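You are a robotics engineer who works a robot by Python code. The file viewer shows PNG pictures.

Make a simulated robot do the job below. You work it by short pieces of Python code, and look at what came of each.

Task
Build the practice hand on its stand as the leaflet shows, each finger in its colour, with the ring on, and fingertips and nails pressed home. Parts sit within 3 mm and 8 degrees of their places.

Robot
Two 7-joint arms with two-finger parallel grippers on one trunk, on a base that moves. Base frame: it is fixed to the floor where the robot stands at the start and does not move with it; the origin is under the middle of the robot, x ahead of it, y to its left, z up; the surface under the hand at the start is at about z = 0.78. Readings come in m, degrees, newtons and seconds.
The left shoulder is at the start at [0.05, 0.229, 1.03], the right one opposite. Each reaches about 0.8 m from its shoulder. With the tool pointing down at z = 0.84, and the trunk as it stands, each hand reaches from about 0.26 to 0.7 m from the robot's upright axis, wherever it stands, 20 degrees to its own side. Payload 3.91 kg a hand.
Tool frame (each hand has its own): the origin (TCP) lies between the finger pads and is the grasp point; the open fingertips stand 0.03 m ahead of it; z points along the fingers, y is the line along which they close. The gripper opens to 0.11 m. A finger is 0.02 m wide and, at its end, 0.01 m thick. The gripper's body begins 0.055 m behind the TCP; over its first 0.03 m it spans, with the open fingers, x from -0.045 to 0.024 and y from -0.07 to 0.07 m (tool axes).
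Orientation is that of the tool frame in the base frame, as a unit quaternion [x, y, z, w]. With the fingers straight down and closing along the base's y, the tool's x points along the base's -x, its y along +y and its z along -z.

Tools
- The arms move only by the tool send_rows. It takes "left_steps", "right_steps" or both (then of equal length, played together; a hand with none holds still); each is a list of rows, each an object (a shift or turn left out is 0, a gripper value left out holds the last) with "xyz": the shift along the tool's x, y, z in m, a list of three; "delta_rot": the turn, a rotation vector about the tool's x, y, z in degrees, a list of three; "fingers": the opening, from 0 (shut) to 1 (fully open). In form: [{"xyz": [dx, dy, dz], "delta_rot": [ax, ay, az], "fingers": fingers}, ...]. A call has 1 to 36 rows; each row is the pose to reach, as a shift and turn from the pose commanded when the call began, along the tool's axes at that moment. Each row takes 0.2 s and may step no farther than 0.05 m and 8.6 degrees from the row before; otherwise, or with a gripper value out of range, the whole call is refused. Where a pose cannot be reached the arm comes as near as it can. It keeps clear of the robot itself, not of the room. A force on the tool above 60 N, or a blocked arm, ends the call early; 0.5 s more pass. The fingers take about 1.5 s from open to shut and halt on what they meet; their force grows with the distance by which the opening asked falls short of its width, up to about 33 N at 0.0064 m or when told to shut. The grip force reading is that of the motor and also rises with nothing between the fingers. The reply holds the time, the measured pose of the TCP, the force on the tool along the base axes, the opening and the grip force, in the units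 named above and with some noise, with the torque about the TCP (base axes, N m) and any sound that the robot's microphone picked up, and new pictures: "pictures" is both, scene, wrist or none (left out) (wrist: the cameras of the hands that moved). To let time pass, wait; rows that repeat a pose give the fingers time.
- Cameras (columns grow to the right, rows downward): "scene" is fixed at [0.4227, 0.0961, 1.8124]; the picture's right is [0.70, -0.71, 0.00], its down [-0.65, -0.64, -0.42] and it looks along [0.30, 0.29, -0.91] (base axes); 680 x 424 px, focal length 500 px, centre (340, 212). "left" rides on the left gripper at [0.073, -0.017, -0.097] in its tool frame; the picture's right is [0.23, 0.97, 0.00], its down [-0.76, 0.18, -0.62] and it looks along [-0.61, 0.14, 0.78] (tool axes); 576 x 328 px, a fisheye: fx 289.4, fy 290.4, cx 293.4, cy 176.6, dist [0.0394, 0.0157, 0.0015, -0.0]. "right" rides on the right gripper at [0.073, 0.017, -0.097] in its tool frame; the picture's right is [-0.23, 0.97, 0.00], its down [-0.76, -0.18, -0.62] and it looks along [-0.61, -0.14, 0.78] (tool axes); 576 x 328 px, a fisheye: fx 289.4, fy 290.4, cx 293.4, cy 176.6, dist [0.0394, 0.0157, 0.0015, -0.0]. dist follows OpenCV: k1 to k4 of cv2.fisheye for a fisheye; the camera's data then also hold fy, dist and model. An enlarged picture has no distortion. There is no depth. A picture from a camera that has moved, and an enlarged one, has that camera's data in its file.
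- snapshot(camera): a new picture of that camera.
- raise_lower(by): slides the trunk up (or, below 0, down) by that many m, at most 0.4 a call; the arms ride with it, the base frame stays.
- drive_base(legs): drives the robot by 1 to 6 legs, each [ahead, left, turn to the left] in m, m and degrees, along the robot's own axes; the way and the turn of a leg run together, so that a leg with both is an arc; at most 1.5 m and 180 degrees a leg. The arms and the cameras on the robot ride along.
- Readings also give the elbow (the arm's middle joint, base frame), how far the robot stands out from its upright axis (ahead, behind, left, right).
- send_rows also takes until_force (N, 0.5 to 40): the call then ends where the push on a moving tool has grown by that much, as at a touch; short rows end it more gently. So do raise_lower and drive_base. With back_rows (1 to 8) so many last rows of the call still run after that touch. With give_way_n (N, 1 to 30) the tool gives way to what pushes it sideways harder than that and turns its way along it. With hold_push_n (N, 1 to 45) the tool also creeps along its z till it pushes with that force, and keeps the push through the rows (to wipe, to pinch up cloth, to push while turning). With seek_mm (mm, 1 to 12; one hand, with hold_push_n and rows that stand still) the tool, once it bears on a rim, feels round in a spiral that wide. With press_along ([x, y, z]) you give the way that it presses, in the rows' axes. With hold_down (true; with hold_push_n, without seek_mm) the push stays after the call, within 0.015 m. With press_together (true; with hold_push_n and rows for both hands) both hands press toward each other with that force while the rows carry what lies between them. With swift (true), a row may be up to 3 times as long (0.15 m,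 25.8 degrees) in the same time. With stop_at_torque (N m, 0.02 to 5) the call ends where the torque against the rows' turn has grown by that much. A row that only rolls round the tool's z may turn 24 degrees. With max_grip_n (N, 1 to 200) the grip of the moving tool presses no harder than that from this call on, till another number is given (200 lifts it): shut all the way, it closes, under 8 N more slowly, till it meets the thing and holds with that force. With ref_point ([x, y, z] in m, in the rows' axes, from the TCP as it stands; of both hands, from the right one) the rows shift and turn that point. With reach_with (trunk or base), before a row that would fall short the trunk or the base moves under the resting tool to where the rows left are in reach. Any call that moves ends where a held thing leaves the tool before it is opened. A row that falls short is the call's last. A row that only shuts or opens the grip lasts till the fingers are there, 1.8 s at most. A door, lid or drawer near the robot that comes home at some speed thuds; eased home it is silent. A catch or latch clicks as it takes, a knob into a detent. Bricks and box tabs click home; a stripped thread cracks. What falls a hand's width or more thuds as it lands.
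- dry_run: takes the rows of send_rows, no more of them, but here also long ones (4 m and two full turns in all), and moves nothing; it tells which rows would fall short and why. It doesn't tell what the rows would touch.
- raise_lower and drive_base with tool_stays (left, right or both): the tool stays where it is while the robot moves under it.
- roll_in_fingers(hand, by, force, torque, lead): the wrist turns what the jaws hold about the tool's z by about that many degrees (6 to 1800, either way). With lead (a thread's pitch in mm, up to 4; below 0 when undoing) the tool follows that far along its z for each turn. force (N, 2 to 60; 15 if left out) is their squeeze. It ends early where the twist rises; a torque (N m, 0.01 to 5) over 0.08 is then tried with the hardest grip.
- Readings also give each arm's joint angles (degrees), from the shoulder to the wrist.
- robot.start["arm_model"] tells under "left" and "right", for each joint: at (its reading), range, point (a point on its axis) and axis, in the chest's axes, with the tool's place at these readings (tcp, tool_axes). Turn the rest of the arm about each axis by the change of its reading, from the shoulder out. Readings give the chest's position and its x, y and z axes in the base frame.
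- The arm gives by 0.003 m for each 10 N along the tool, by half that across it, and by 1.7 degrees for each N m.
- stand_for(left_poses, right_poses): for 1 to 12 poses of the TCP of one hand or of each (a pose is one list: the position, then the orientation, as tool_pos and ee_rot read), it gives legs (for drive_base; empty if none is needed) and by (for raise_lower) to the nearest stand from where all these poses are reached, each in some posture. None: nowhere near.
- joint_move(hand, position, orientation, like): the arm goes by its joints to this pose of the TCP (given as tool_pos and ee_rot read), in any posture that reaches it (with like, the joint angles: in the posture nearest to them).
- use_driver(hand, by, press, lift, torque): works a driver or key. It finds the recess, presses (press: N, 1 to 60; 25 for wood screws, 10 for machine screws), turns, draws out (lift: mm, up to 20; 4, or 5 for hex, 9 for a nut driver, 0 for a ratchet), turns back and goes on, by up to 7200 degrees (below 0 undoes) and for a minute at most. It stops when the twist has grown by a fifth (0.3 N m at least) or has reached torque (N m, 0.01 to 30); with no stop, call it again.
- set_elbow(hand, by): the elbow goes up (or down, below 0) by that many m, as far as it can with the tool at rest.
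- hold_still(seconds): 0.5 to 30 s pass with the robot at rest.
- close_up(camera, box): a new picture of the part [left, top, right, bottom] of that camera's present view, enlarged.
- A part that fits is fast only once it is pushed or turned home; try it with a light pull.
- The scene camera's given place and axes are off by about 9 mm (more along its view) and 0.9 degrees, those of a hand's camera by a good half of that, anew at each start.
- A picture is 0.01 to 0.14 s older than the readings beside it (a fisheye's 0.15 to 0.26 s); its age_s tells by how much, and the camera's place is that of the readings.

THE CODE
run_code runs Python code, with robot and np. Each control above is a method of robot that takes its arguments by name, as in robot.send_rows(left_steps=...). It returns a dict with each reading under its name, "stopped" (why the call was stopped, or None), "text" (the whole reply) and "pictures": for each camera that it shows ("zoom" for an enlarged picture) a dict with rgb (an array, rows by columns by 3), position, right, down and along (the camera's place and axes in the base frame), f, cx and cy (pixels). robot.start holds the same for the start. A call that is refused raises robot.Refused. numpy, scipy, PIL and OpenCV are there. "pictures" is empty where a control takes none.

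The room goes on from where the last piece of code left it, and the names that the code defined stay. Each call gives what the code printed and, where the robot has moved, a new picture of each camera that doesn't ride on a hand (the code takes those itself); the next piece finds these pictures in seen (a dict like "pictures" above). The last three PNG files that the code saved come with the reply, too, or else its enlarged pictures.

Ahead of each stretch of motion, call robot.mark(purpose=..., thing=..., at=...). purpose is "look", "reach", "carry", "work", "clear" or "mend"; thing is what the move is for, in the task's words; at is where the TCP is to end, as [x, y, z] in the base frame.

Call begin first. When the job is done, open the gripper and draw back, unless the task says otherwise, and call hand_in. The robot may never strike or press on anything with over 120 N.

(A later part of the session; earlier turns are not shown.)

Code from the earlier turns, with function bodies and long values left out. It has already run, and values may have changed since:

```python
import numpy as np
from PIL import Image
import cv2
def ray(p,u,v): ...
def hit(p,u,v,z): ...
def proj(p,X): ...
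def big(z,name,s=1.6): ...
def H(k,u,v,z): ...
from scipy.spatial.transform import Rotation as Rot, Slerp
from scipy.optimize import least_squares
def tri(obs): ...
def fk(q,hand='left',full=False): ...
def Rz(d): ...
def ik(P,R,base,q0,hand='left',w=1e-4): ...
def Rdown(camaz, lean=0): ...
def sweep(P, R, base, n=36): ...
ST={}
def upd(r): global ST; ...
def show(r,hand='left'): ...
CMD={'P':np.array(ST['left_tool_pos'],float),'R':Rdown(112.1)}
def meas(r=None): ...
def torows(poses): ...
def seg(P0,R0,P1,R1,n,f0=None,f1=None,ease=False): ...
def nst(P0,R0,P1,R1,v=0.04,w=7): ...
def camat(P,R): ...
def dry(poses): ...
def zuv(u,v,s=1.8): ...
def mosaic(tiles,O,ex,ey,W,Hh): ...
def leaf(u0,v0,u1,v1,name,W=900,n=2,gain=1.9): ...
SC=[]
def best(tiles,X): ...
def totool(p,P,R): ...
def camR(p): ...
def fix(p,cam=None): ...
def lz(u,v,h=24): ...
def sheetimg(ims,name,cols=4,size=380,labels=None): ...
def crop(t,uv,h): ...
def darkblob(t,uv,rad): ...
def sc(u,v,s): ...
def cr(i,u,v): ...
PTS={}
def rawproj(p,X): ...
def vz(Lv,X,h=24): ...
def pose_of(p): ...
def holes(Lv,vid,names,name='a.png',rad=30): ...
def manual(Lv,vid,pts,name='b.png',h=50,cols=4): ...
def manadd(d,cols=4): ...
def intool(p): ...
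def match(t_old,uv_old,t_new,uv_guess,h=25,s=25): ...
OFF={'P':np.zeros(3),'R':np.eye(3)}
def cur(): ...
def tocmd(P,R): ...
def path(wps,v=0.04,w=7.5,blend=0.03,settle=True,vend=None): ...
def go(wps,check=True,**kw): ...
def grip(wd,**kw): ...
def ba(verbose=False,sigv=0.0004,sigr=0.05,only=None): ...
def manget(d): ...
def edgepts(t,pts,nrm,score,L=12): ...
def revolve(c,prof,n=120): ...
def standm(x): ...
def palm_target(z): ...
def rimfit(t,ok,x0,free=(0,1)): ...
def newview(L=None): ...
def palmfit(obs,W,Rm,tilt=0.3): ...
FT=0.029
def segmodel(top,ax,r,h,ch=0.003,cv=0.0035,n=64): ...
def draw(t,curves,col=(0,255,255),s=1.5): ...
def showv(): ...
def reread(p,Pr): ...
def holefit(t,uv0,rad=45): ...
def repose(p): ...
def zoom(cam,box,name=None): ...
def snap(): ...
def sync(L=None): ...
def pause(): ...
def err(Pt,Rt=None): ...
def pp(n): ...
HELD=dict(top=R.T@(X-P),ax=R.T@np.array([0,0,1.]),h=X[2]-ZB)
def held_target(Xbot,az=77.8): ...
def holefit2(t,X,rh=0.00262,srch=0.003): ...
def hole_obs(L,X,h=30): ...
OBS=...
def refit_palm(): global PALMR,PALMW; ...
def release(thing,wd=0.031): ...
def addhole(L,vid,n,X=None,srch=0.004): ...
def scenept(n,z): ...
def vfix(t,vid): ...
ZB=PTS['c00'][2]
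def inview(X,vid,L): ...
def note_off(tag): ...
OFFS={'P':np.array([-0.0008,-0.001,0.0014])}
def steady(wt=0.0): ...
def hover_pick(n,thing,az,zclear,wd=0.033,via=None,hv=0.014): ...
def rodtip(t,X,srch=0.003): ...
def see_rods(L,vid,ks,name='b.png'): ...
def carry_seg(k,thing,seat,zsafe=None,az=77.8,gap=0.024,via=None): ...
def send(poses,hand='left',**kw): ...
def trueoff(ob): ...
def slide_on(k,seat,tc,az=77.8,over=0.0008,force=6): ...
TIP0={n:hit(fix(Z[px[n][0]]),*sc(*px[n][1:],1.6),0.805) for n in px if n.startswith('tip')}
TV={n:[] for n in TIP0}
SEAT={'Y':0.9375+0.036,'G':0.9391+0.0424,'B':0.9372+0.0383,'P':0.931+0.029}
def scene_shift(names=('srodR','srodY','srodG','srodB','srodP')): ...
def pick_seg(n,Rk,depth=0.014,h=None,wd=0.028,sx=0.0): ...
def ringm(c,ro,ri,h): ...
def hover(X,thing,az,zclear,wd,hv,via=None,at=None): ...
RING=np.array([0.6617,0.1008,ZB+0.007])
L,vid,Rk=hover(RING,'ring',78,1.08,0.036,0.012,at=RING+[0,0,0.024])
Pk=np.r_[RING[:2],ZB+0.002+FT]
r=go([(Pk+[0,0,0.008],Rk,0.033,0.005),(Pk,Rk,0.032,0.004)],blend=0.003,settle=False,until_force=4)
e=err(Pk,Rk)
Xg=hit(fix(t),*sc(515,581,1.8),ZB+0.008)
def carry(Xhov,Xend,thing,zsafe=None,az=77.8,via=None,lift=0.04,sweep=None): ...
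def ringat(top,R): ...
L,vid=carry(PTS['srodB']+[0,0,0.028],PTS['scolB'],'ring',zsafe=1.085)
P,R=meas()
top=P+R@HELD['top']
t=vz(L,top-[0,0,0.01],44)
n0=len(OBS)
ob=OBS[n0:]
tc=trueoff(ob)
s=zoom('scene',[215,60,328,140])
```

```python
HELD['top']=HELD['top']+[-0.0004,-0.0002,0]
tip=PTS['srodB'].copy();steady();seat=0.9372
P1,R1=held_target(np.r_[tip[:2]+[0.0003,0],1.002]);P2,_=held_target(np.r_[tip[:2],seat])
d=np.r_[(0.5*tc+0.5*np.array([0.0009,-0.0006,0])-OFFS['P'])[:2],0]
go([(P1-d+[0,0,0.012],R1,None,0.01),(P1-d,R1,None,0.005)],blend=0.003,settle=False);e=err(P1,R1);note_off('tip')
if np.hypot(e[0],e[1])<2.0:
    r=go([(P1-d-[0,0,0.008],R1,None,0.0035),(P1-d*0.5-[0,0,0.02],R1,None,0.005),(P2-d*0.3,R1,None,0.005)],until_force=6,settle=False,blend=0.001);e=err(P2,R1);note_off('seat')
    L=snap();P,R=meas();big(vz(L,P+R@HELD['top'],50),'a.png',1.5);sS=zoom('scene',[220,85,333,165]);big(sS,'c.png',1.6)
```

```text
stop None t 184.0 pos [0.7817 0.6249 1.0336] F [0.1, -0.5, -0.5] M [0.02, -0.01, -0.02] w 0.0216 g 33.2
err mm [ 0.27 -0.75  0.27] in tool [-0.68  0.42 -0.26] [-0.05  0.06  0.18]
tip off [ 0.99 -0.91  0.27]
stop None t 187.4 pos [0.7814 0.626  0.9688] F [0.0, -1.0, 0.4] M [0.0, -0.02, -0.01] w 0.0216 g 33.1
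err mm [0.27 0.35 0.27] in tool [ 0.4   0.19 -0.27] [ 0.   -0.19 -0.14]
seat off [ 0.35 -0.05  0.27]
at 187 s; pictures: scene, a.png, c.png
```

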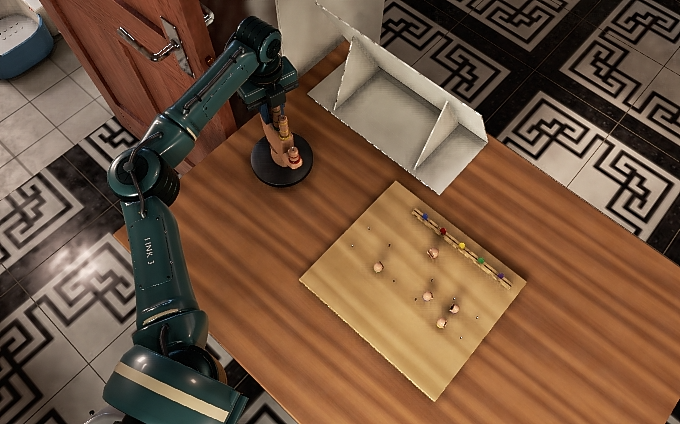

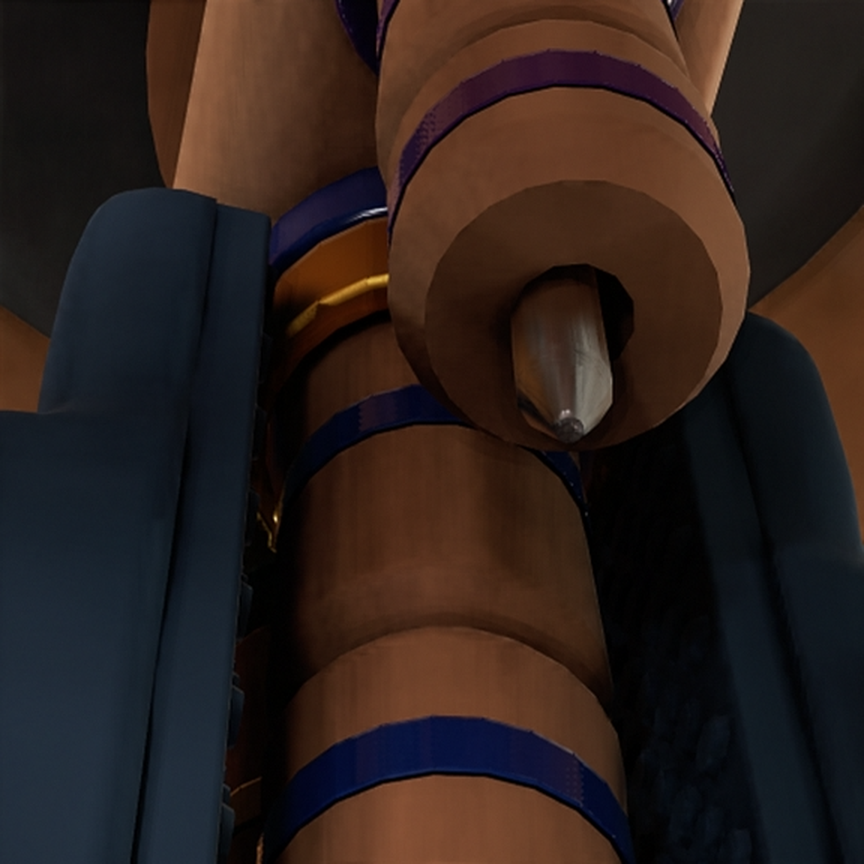

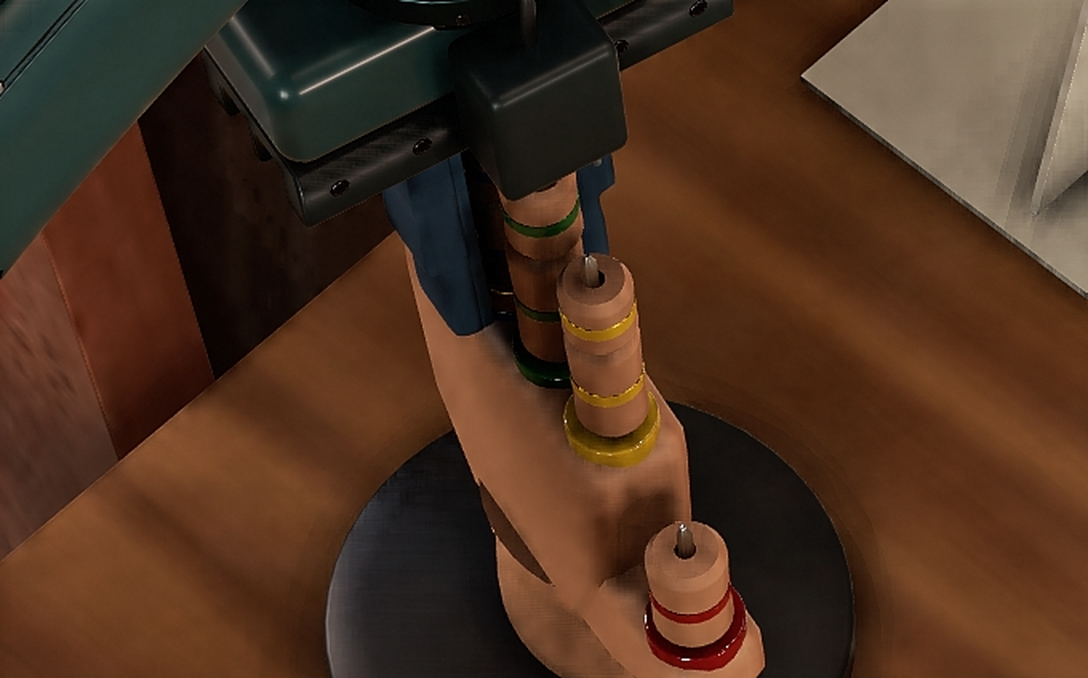

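```python
ims=[];lab=[]
for n in TIP0:
    for t in TV[n]: ims.append(t['rgb']);lab.append(n)
sheetimg(ims,'a.png',4,440,lab)
ims=[];lab=[]
for n in TIP0:
    t,q=best(SC,TIP0[n]*[1,1,1]);t,q=best([fix(s_) for s_ in SC],TIP0[n]);ims.append(crop(t,q,50));lab.append(n)
sheetimg(ims,'b.png',3,500,lab)
```

```text
at 187 s; pictures: a.png, b.png
```

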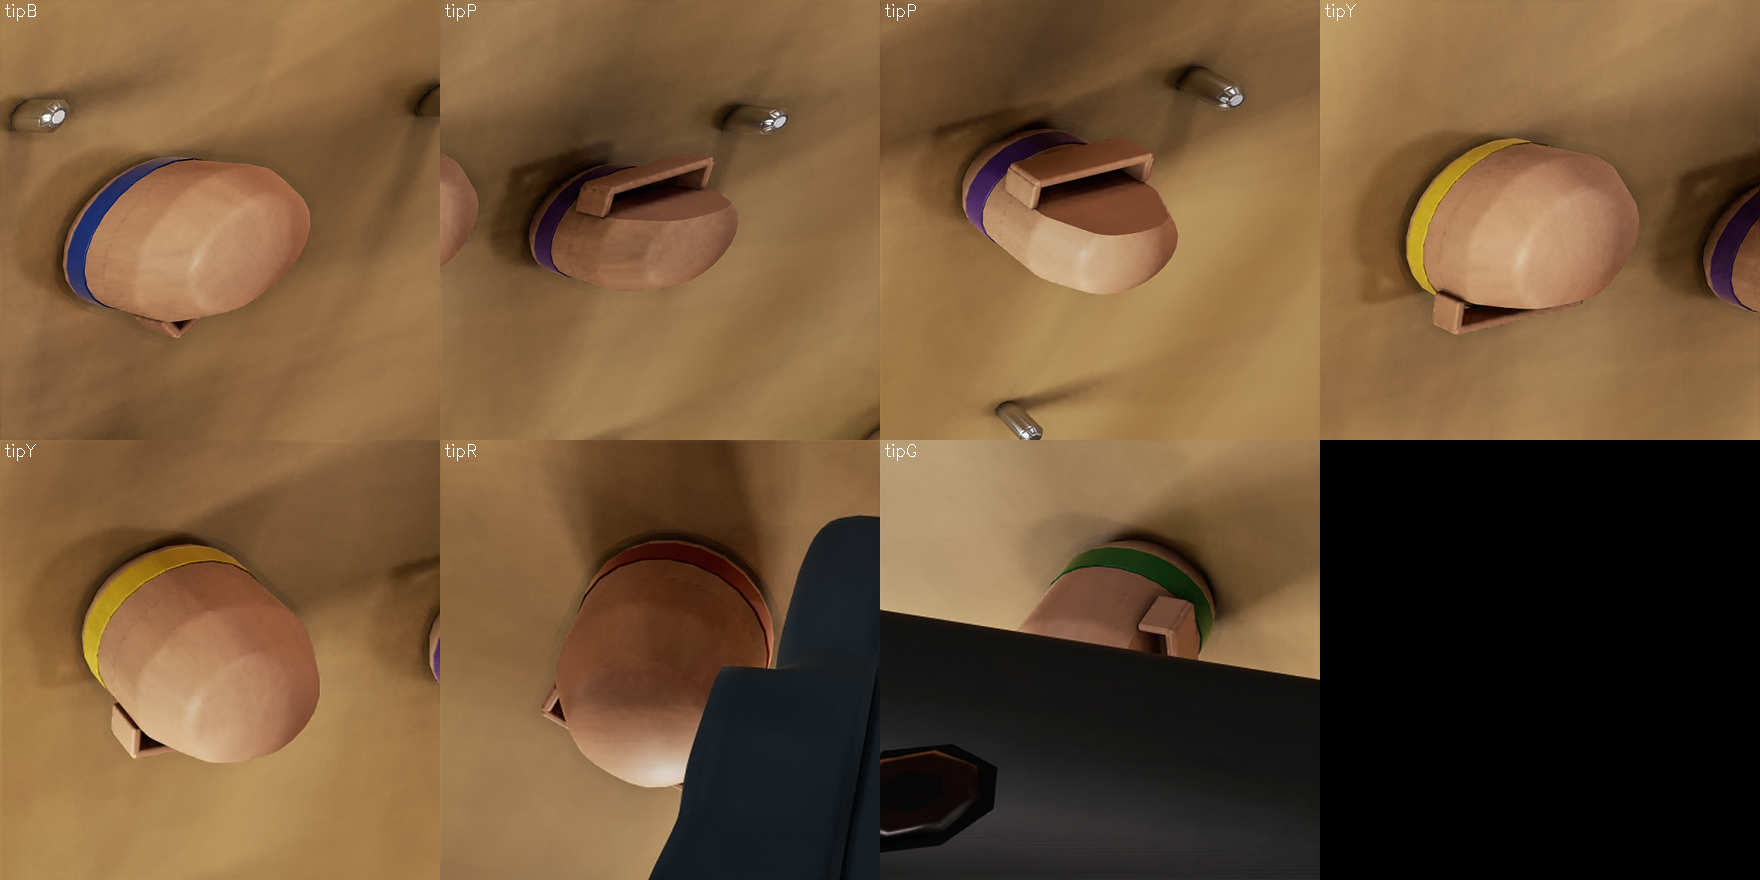

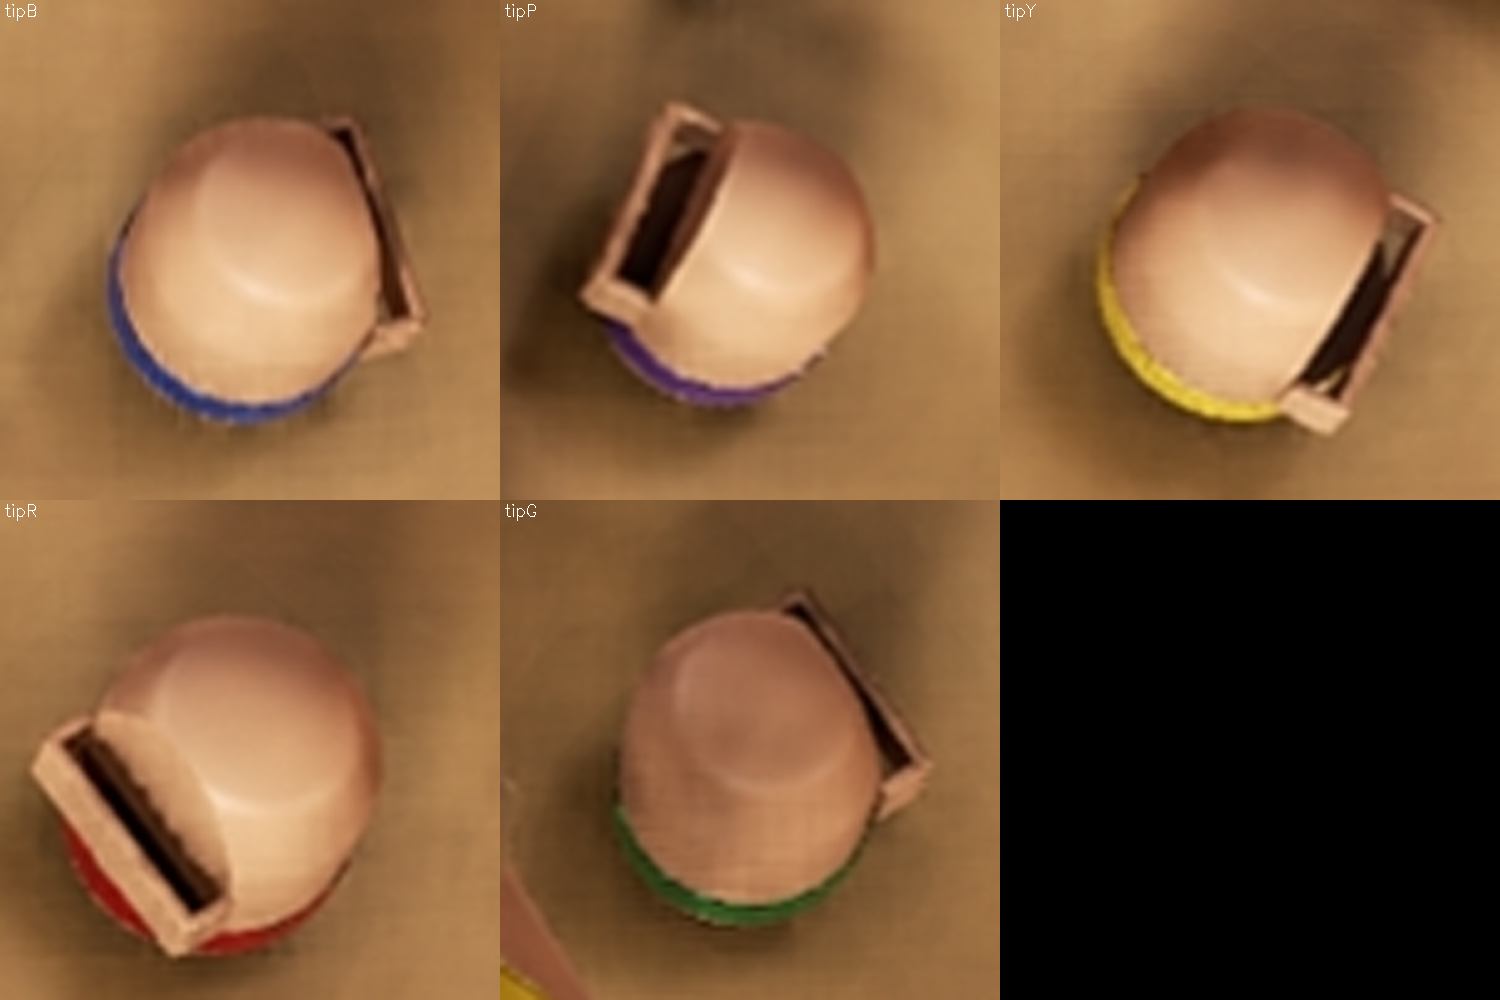

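```python
FSC=[fix(s_) for s_ in SC];TC={}
cor=dict(tipB=[(350,117),(425,322)],tipP=[(172,103),(90,283)],tipY=[(440,215),(350,410)],tipR=[(47,245),(190,430)],tipG=[(303,90),(432,265)])
for n in TIP0:
    t,q=best(FSC,TIP0[n]);TC[n]=[(t,q+sc(u,v,500/101)-50) for u,v in cor[n]]
k=440/576
print(tri([(TC['tipP'][0][0],*TC['tipP'][0][1]),(fix(TV['tipP'][1]),*sc(272,153,k)),(fix(TV['tipP'][0]),*sc(273,157,k))]))
print(tri([(TC['tipP'][1][0],*TC['tipP'][1][1]),(fix(TV['tipP'][1]),*sc(150,182,k)),(fix(TV['tipP'][0]),*sc(166,192,k))]))
print(tri([(TC['tipY'][1][0],*TC['tipY'][1][1]),(fix(TV['tipY'][1]),*sc(135,318,k)),(fix(TV['tipY'][0]),*sc(140,334,k))]))
print(tri([(TC['tipR'][0][0],*TC['tipR'][0][1]),(fix(TV['tipR'][0]),*sc(102,272,k))]))
TIPS={}
for n in TIP0:
    A,B=[hit(t,*uv,ZB+0.0135) for t,uv in TC[n]];m=(A+B)/2;e_=(B-A)/np.linalg.norm(B-A);nr=np.array([e_[1],-e_[0],0]);nr*=np.sign(nr@(m-TIP0[n]))
    TIPS[n]=dict(m=m,az=np.degrees(np.arctan2(nr[1],nr[0])),w=np.linalg.norm(B-A));print(n,TIPS[n],(m-TIP0[n])@nr)
```

```text
(array([0.789 , 0.1108, 0.8048]), [0.0008893216965262447, 0.0003581274588698701, 0.0007074257388108142])
(array([0.7754, 0.1065, 0.8048]), [0.0005129353276053212, 0.0004620156005458108, 0.0006402409393385856])
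(array([0.7403, 0.0907, 0.8047]), [0.0006901523659044543, 0.00023003998023959655, 0.0008128657123981317])
(array([0.8376, 0.2192, 0.8057]), [0.00029165763945942835, 0.00029165763945940233])
tipB {'m': array([0.7741, 0.1523, 0.8023]), 'az': np.float64(-29.50231138824004), 'w': np.float64(0.014994443477550813)} 0.010632924130719992
tipP {'m': array([0.7827, 0.108 , 0.8023]), 'az': np.float64(106.1746903552453), 'w': np.float64(0.01418533164490928)} 0.008371286128315478
tipY {'m': array([0.7478, 0.0922, 0.8023]), 'az': np.float64(-74.20635404111607), 'w': np.float64(0.014967147121012585)} 0.01055906662408234
tipR {'m': array([0.8373, 0.2112, 0.8023]), 'az': np.float64(168.15545724523608), 'w': np.float64(0.016670335490291097)} 0.010920160401737272
tipG {'m': array([0.749 , 0.2685, 0.8023]), 'az': np.float64(-11.421124433183778), 'w': np.float64(0.01555410548716444)} 0.01078314776016966
at 187 s; pictures: none, as the robot has not moved
```

```python
RAD=dict(R=0.0102,Y=0.0090,G=0.0093,B=0.0088,P=0.0080)
for n in TIP0:
    A,B=[hit(t,*uv,ZB+0.016) for t,uv in TC[n]];m=(A+B)/2;az=TIPS[n]['az'];nr=np.array([np.cos(np.radians(az)),np.sin(np.radians(az)),0])
    TIPS[n].update(m=m,c=np.r_[(m-nr*(RAD[n[-1]]+0.0002))[:2],ZB]);print(n,TIPS[n]['c'])
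release('ring',0.033)
X=TIPS['tipR']['c']+[0,0,0.027]
L,vid,Rk=hover(X,'red fingertip',TIPS['tipR']['az']-90,1.075,0.034,0.010,at=X+[0,0,0.008])
def tipm(c,az,r,R=np.eye(3),zb=0.0045,do=None,w=None,H=0.026,zp=0.016):
    nr=np.array([np.cos(np.radians(az)),np.sin(np.radians(az)),0]);e_=np.array([-nr[1],nr[0],0]);do=do or r+0.0002;w=w or 2*r*0.83
    cur_=[revolve([0,0,0],[(r,0)],60),revolve([0,0,0],[(r+0.00015,zb)],60),revolve([0,0,0],[(r*0.55,H)],30)]
    s=np.linspace(0,1,14)[:,None]
    for z in (zp,):
        A=nr*do-e_*w/2+[0,0,z];B=A+e_*w;cur_+=[A+s*(B-A),A-s[::4]*nr*0.004,B-s[::4]*nr*0.004]
    return [np.asarray(c)+k@R.T for k in cur_]
t=vz(L,X-[0,0,0.014],40);ts_,q=best(FSC,X);tt=dict(ts_);tt=ts_['raw']
m=tipm(TIPS['tipR']['c'],TIPS['tipR']['az'],RAD['R'])
Image.fromarray(np.hstack([draw(t,m,s=1.6),cv2.resize(crop({'rgb':draw(tt,m,s=8)},(proj(ts_,X-[0,0,0.012])+.5)*8,400),(922,922))])).save('a.png')
sS=zoom('scene',[220,85,333,165]);big(sS,'c.png',1.6)
```

```text
tipB [0.7654 0.1566 0.7888]
tipP [0.7841 0.1002 0.7888]
tipY [0.7445 0.1011 0.7888]
tipR [0.8465 0.2088 0.7888]
tipG [0.7389 0.27   0.7888]
stop None t 187.9 pos [0.7813 0.6261 0.9684] F [0.0, 0.4, -0.3] M [0.0, -0.01, -0.05] w 0.0327 g 0.1
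stop None t 192.0 pos [0.8462 0.2072 0.8546] F [-0.3, -0.7, -0.3] M [-0.05, 0.01, 0.0] w 0.0333 g 0.1
pickhover off [-0.48 -2.09  0.33]
[73.4, 95.3, -88.0, 75.6, 95.4, -76.5, -54.5] [0.6358, 0.4109, 1.1141]
at 193 s; pictures: scene, a.png, c.png
```

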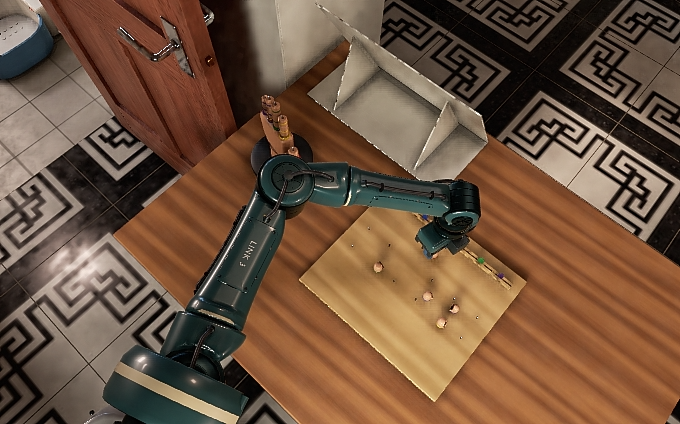

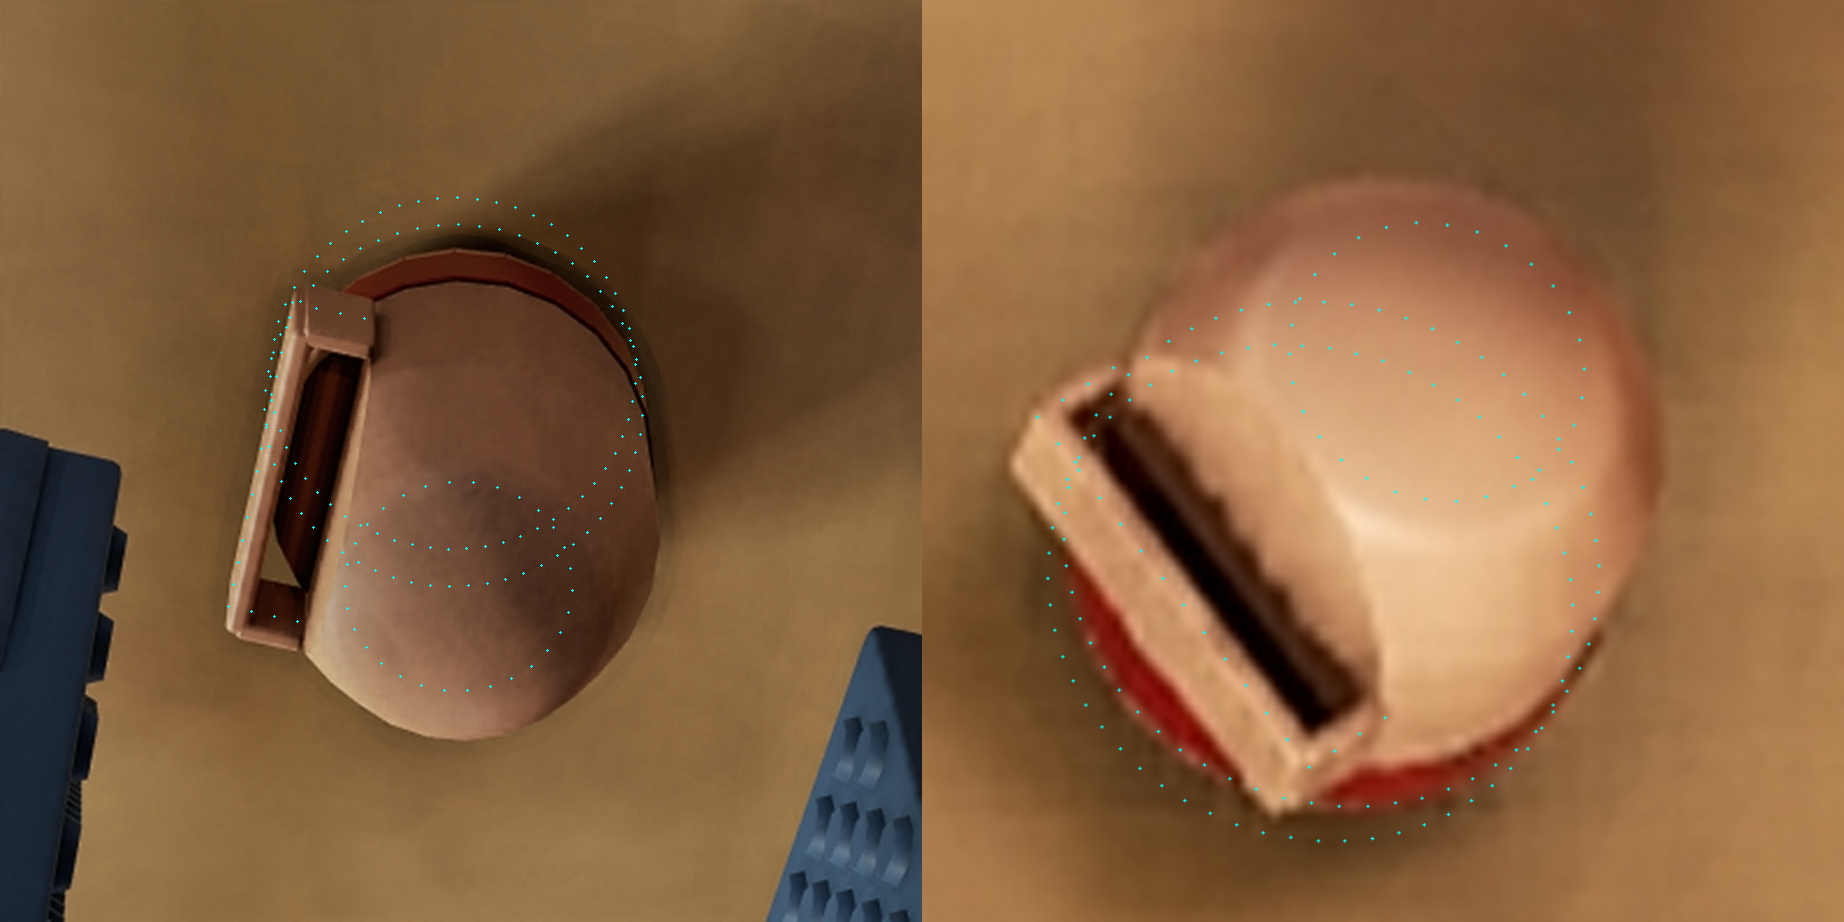

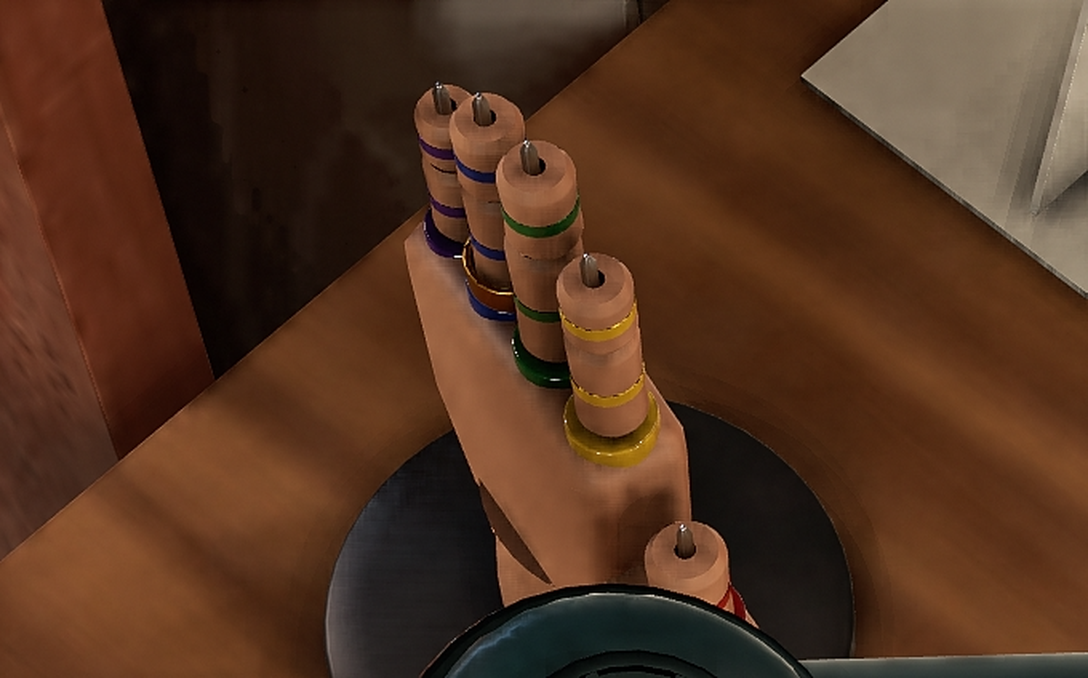

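```python
TV['tipR'].append(t)
def pick_tip(n,Rk,off=None,zf=0.006,wd=0.030):
    c=TIPS[n]['c'];Pk=np.r_[c[:2],ZB+zf+FT];steady()
    if off is not None: OFF['P'][:2]=0.5*np.array(off)[:2]+0.5*OFFS['P'][:2]
    r=go([(Pk+[0,0,0.014],Rk,wd+0.002,0.010),(Pk,Rk,wd,0.007)],blend=0.004,settle=False);e=err(Pk,Rk);note_off('pick')
    grip(0.0);sync();P,R=meas();L=snap();t=vz(L,c+[0,0,0.013],40)
    return L,t
L,t=pick_tip('tipR',Rk)
P,R=meas();print(R.T@(TIPS['tipR']['c']-P))
Image.fromarray(draw(t,tipm(TIPS['tipR']['c'],TIPS['tipR']['az'],RAD['R'],zb=0.006),s=1.8)).save('a.png')
```

```text
stop None t 193.9 pos [0.8457 0.2088 0.8229] F [-0.1, 0.3, 0.3] M [0.0, 0.02, 0.02] w 0.0304 g 0.0
err mm [-0.78  0.01 -0.87] in tool [-0.15 -0.77  0.87] [0.   0.   0.08]
pick off [-0.98 -0.49 -0.87]
stop None t 194.5 pos [0.8455 0.2087 0.823 ] F [0.1, 0.6, 0.4] M [-0.04, -0.03, 0.03] w 0.0203 g 32.3
[0.0003 0.0009 0.0342]
at 195 s; pictures: scene, a.png
```

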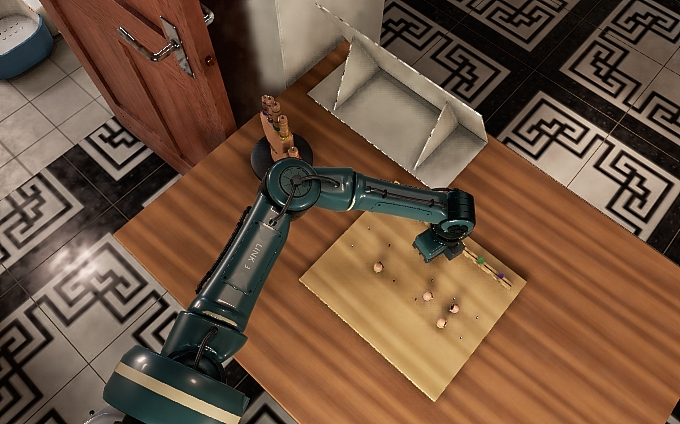

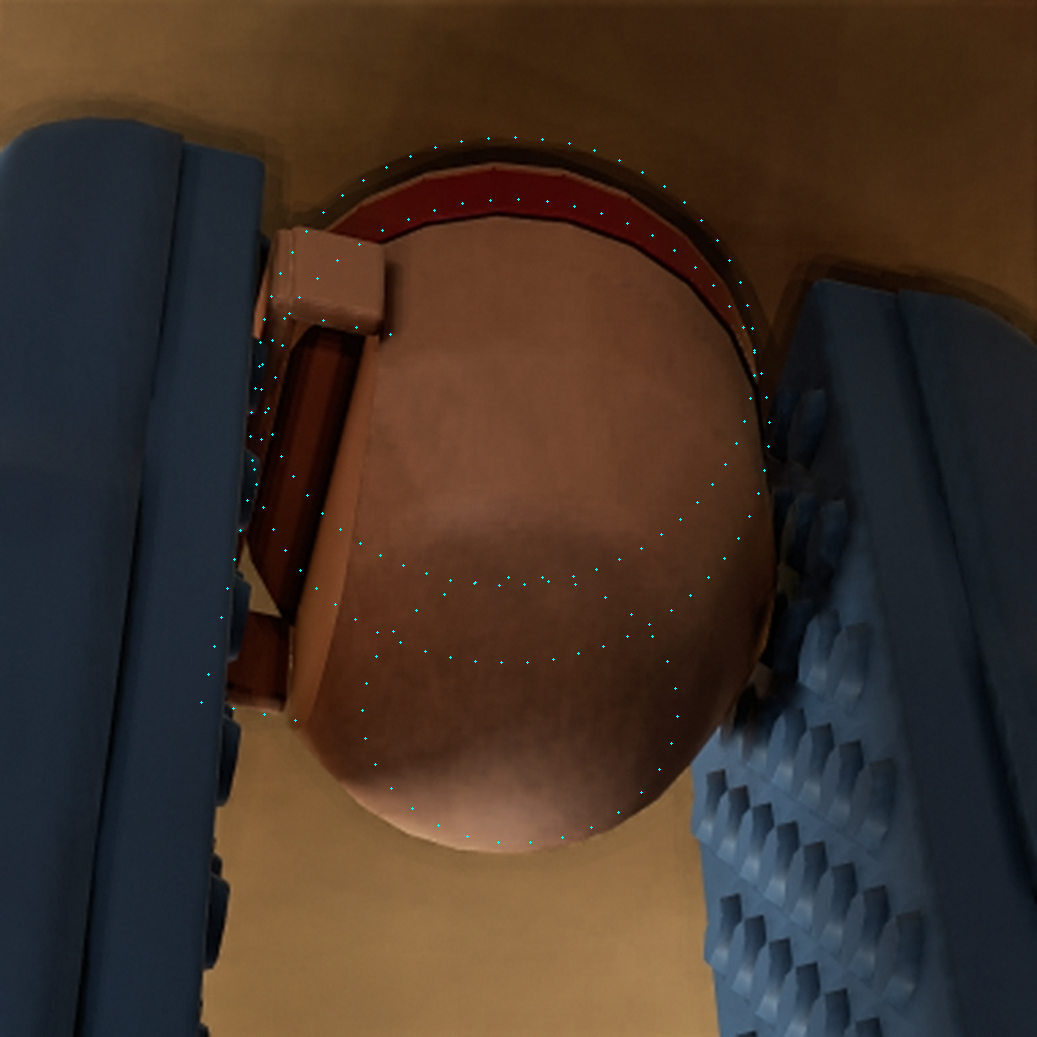

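```python
def set_tip(n,dx=0,dy=0):
    P,R=meas();b=R.T@(TIPS[n]['c']-P)+[dx,dy,0];ax=R.T@np.array([0,0,1.]);ax[1]=0
    HELD.clear();HELD.update(top=b+ax*0.026,ax=ax,h=0.026);print(HELD)
set_tip('tipR',0,-0.0003)
STOP={'R':0.8885+0.0322,'Y':SEAT['Y']+0.0192,'G':SEAT['G']+0.0262,'B':SEAT['B']+0.0232,'P':SEAT['P']+0.0172};print(STOP,{k:PTS['srod'+k][2]-STOP[k] for k in STOP})
L,vid=carry(PTS['srodR']+[0,0,0.024],np.r_[PTS['srodR'][:2],STOP['R']],'red fingertip')
n0=len(OBS);see_rods(L,vid,'RYG');ob=OBS[n0:];del OBS[n0:];tc=trueoff(ob)
def held_tip_model(k,az,shift=np.zeros(3),**kw):
    P,R=meas();b=P+R@(HELD['top']-HELD['ax']*HELD['h'])+shift;ax=R@HELD['ax']
    return tipm(b,az,RAD[k],R=Rot.from_rotvec(np.cross([0,0,1],ax)).as_matrix(),zb=0.0073,**kw),b
P,R=meas();azp=np.degrees(np.arctan2(-R[1,1],-R[0,1]));m,b=held_tip_model('R',azp);t=vz(L,b+[0,0,0.013],40)
s=zoom('scene',[235,110,348,180]);sh=(tc-(P-CMD['P']))*[1,1,0];m2,b2=held_tip_model('R',azp,sh)
Image.fromarray(np.hstack([draw(t,m,s=1.6),cv2.resize(crop({'rgb':draw(s,m2+[PTS['srodR'][None]],s=6)},(proj(fix(s),b2)+.5)*6,400),(922,922))])).save('a.png')
```

```text
{'top': array([0.0003, 0.0006, 0.0082]), 'ax': array([ 0.,  0., -1.]), 'h': 0.026}
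{'R': 0.9207, 'Y': 0.9927, 'G': 1.0077, 'B': 0.9987, 'P': 0.9772000000000001} {'R': np.float64(0.010540969569343472), 'Y': np.float64(0.009248281100972533), 'G': np.float64(0.008979210065479082), 'B': np.float64(0.008881864008185025), 'P': np.float64(0.008321108825656842)}
stop None t 197.9 pos [0.7635 0.5465 0.9884] F [0.4, 0.3, 0.4] M [0.0, -0.04, -0.01] w 0.0199 g 32.6
err mm [-0.22  0.6  -0.97] in tool [ 0.53 -0.34  0.98] [ 0.56  0.25 -0.14]
[82.6, 139.7, -79.1, 80.3, 94.0, -97.1, -93.0] [0.4675, 0.5722, 1.1422]
srodR q 0.85 [-0.79  1.42  0.  ]
srodY q 0.79 [-0.8   1.47  0.  ]
srodG q 0.65 [-0.95  1.29  0.  ]
true-CMD [ 0.43 -1.29 -0.97] read-CMD [-0.42  0.1  -0.97]
at 198 s; pictures: scene, b.png, a.png
```

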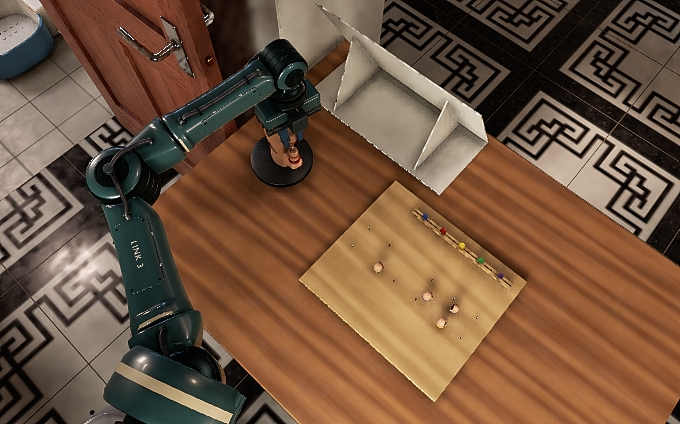

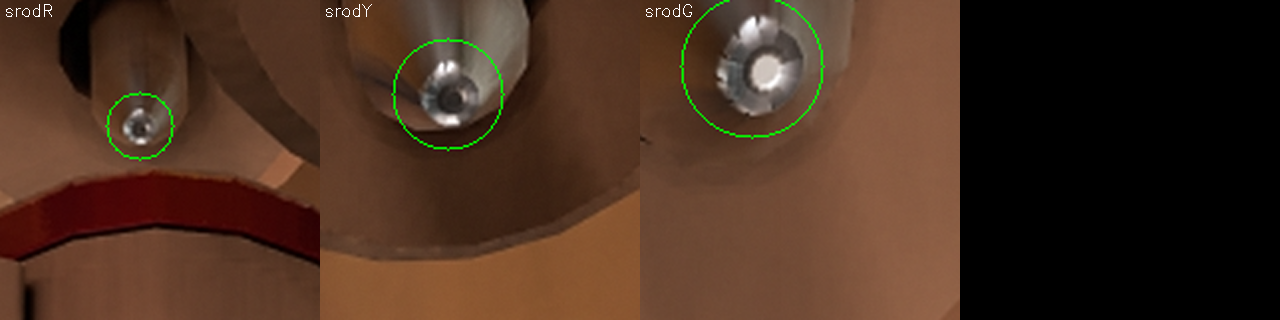

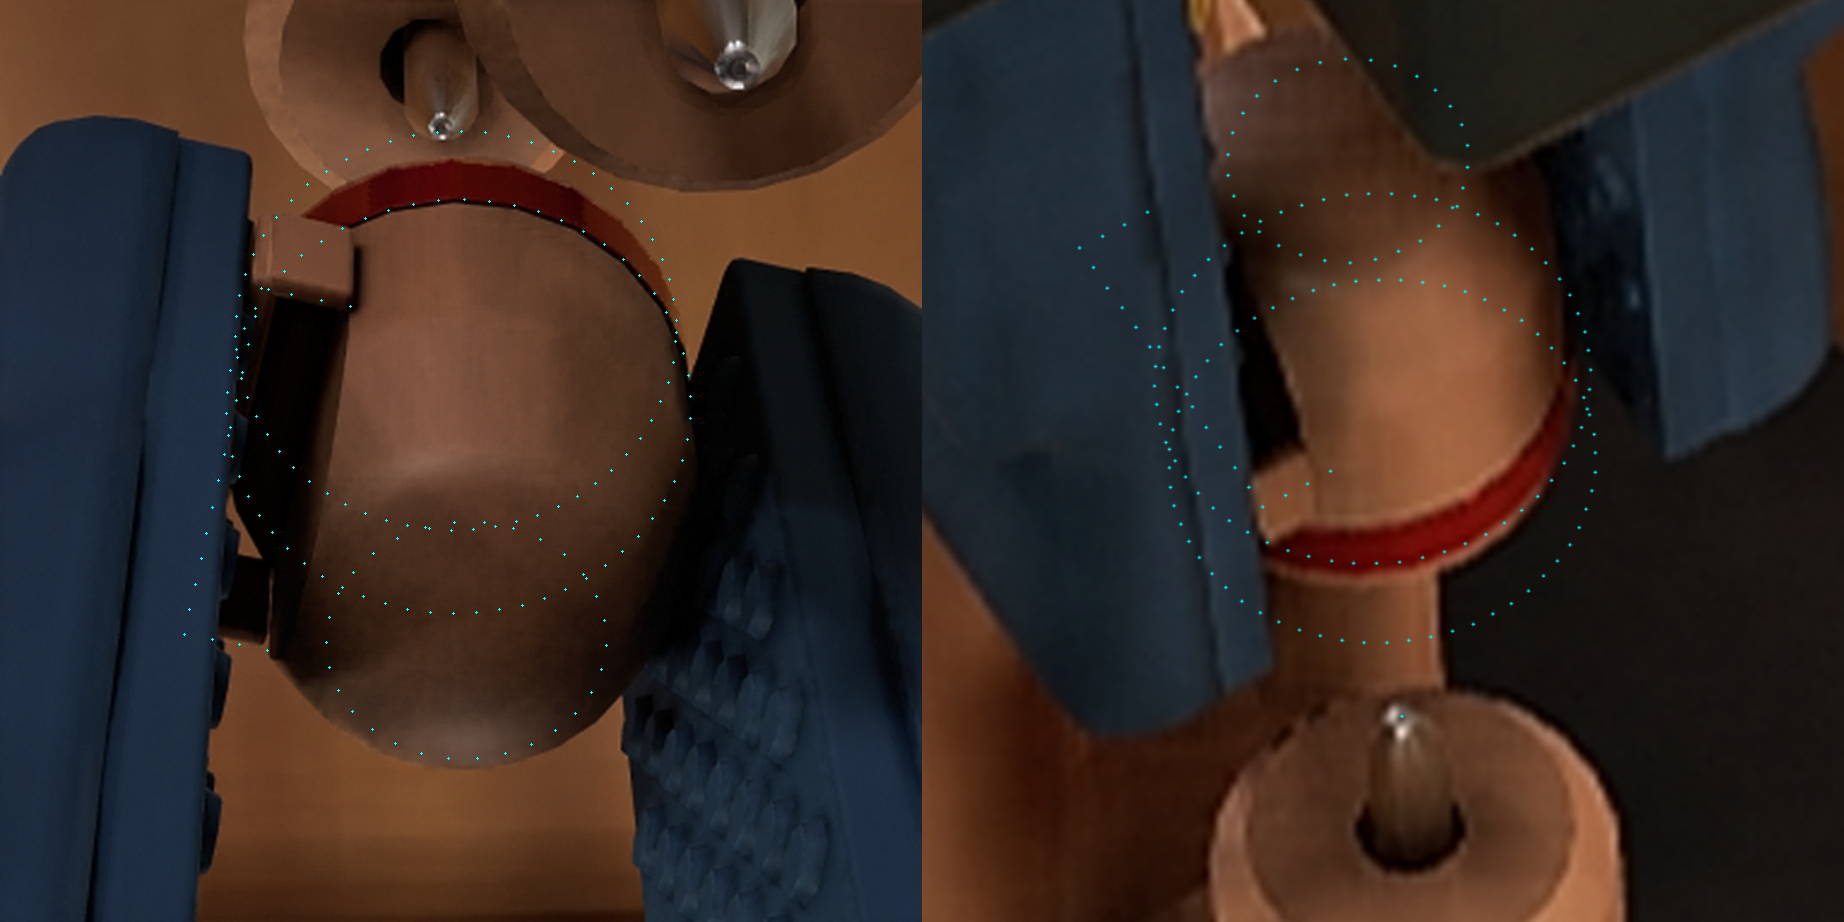

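```python
hp=np.array([sc(u,v,1.6) for u,v in[(355,226),(400,208),(455,201),(510,205),(555,221),(600,246),(635,276),(665,315),(686,362)]])
c6=(proj(fix(s),b2)+.5)*6
sp=np.array([((c6+(np.array([u-922,v])+.5)*801/922-.5-400)+.5)/6-.5 for u,v in[(1290,529),(1340,529),(1390,525),(1440,511),(1490,483),(1530,443),(1558,395)]])
def cdist(ft,c,r,pts):
    X=np.array([hit(ft,*p,c[2]) for p in pts]);return (np.linalg.norm(X[:,:2]-c[:2],axis=1)-r)*1000
for dz in (0,0.0006):
    def res(x): return np.r_[cdist(fix(t),b+x[:3],x[3],hp)/0.05,cdist(fix(s),b2+x[:3]+[0,dz*0.45,dz],x[3],sp)/0.12]
    so=least_squares(res,[0,0,0.0073,0.0103],x_scale=1e-3);print(so.x*1000,(R.T@so.x[:3])*1000,np.abs(so.fun).max(),np.sqrt(np.diag(np.linalg.inv(so.jac.T@so.jac)))*1000)
```

```text
[-0.1387  0.8056  9.3842 10.2829] [ 0.8336 -0.3426 -9.3765] 3.2333348239062576 [0.0613 0.0275 0.2083 0.0909]
[-0.1278  0.5287  8.8649 10.3235] [ 0.5612 -0.2708 -8.8597] 3.3414369524104446 [0.0613 0.0275 0.2083 0.0909]
at 198 s; pictures: none, as the robot has not moved
```

```python
HELD['top']=HELD['top']+[0.0007,-0.0003,0]
def tip_on(k,tc,az=77.8,force=8,prior=(0.0009,-0.0008)):
    tip=PTS['srod'+k];steady()
    P1,R1=held_target(tip+[0,0,0.003],az);P2,_=held_target(np.r_[tip[:2],STOP[k]],az)
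    d=np.r_[(0.5*tc[:2]+0.5*np.array(prior)-OFFS['P'][:2]),0]
    go([(P1-d+[0,0,0.010],R1,None,0.01),(P1-d,R1,None,0.005)],blend=0.003,settle=False);e=err(P1,R1);note_off('tip')
    if np.hypot(e[0],e[1])>2.2: print('CHECK');return None,e,P2,R1
    robot.mark(purpose='work',thing=THING,at=P2.tolist())
    r=go([(P2-d*0.6-[0,0,0.002],R1,None,0.0025)],until_force=force,settle=False);e=err(P2,R1);note_off('seat');print(r['text'].split('\n')[0],[l for l in r['text'].split('\n') if 'sound' in l or 'click' in l])
    return r,e,P2,R1
THING='red fingertip'
r,e,P2,R1=tip_on('R',tc)
print(r.keys())
s=zoom('scene',[255,125,335,175]);big(s,'c.png',1.6)
```

```text
stop None t 199.7 pos [0.7627 0.5443 0.9697] F [1.1, 0.0, 0.1] M [0.01, -0.02, -0.01] w 0.0199 g 33.2
err mm [-1.06 -0.85  1.23] in tool [-1.06 -0.85 -1.22] [-0.28  0.02 -0.14]
tip off [-0.4  -1.9   1.23]
stop stopped in row 8 (left hand): the force on the tool changed by as much as was asked; the commanded pose now lies on the row's line, as far along as the tool got t 201.8 pos [0.7629 0.5456 0.9578] F [1.3, 0.0, 1.0] M [0.01, 0.0, 0.02] w 0.0199 g 33.4
err mm [-0.86  0.45  2.87] in tool [ 0.25 -0.93 -2.87] [-0.12 -0.   -0.14]
seat off [-0.43 -0.45 -0.01]
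time_s: 201.8 []
dict_keys(['stopped', 'text', 'time_s', 'left_tool_pos', 'left_ee_rot', 'left_contact_force', 'left_moment', 'left_gripper_width', 'left_finger_force', 'left_joint angles', 'left_elbow', 'right_tool_pos', 'right_ee_rot', 'right_contact_force', 'right_moment', 'right_gripper_width', 'right_finger_force', 'right_joint angles', 'right_elbow', "left joints allow a turn about the tool's z of", 'trunk travel left (down, up)', 'robot x, y, heading', 'stands out', 'chest position', 'chest axes', 'stopped in row 8 (left hand)', 'pictures'])
at 202 s; pictures: scene, c.png
```

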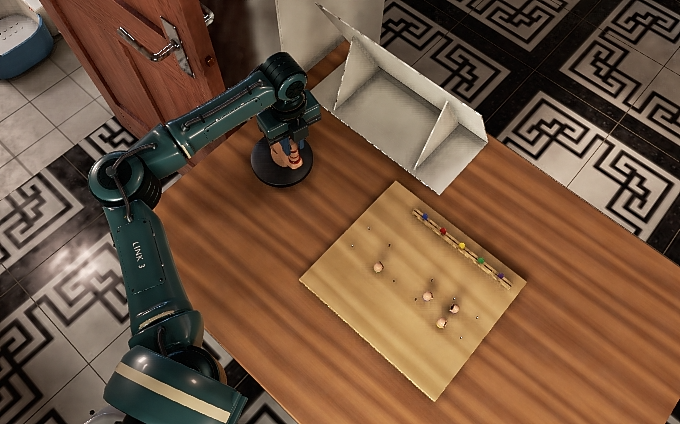

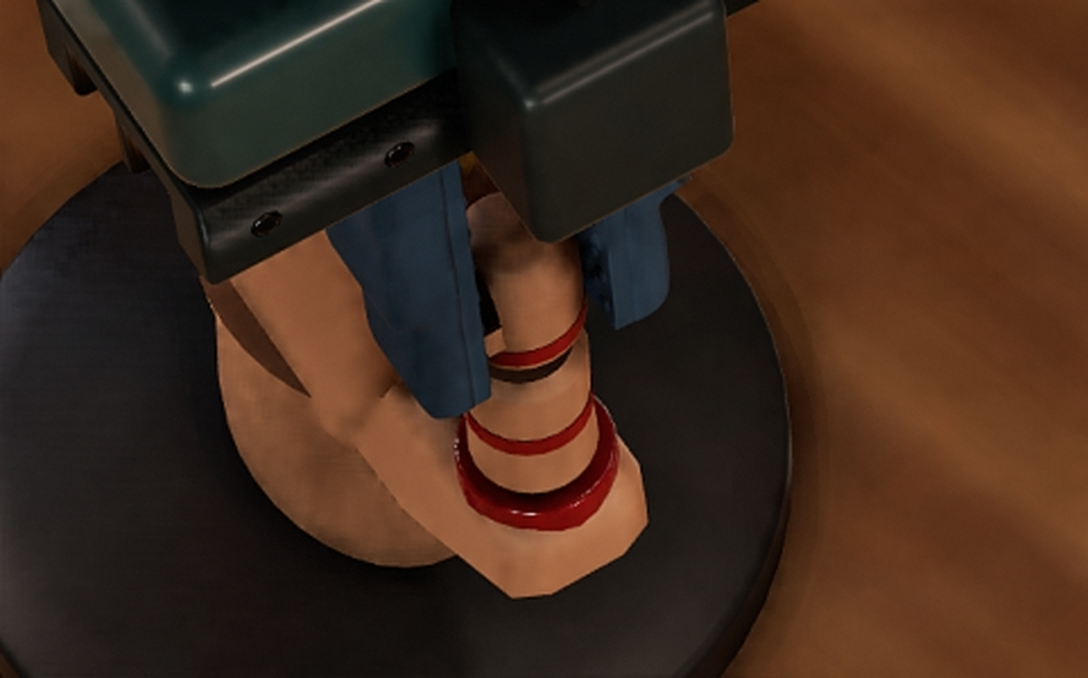

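```python
def extra(r):
    known={'stopped','text','time_s','pictures','trunk travel left (down, up)','robot x, y, heading','stands out','chest position','chest axes'}
    return {k:v for k,v in r.items() if k not in known and not k.startswith('left') and not k.startswith('right')}
P,R=cur();Pp=np.r_[P[:2],P2[2]-0.0055]
r=go([(Pp,R,None,0.002)],settle=False);e=err(P2,R1);print(extra(r))
s=zoom('scene',[255,125,335,175]);big(s,'c.png',1.6)
L=snap();P,R=meas();m,b=held_tip_model('R',np.degrees(np.arctan2(-R[1,1],-R[0,1])),zp=0.0173);t=vz(L,b+[0,0,0.013],40);Image.fromarray(draw(t,m,s=1.6)).save('a.png')
```

```text
stop None t 203.2 pos [0.7617 0.5455 0.9552] F [0.1, 0.9, 11.0] M [0.04, 0.01, -0.04] w 0.0199 g 32.8
err mm [-2.06  0.35  0.27] in tool [-0.09 -2.09 -0.28] [ 0.02 -0.18  0.02]
{'heard': 'snap'}
at 203 s; pictures: scene, c.png, a.png
```

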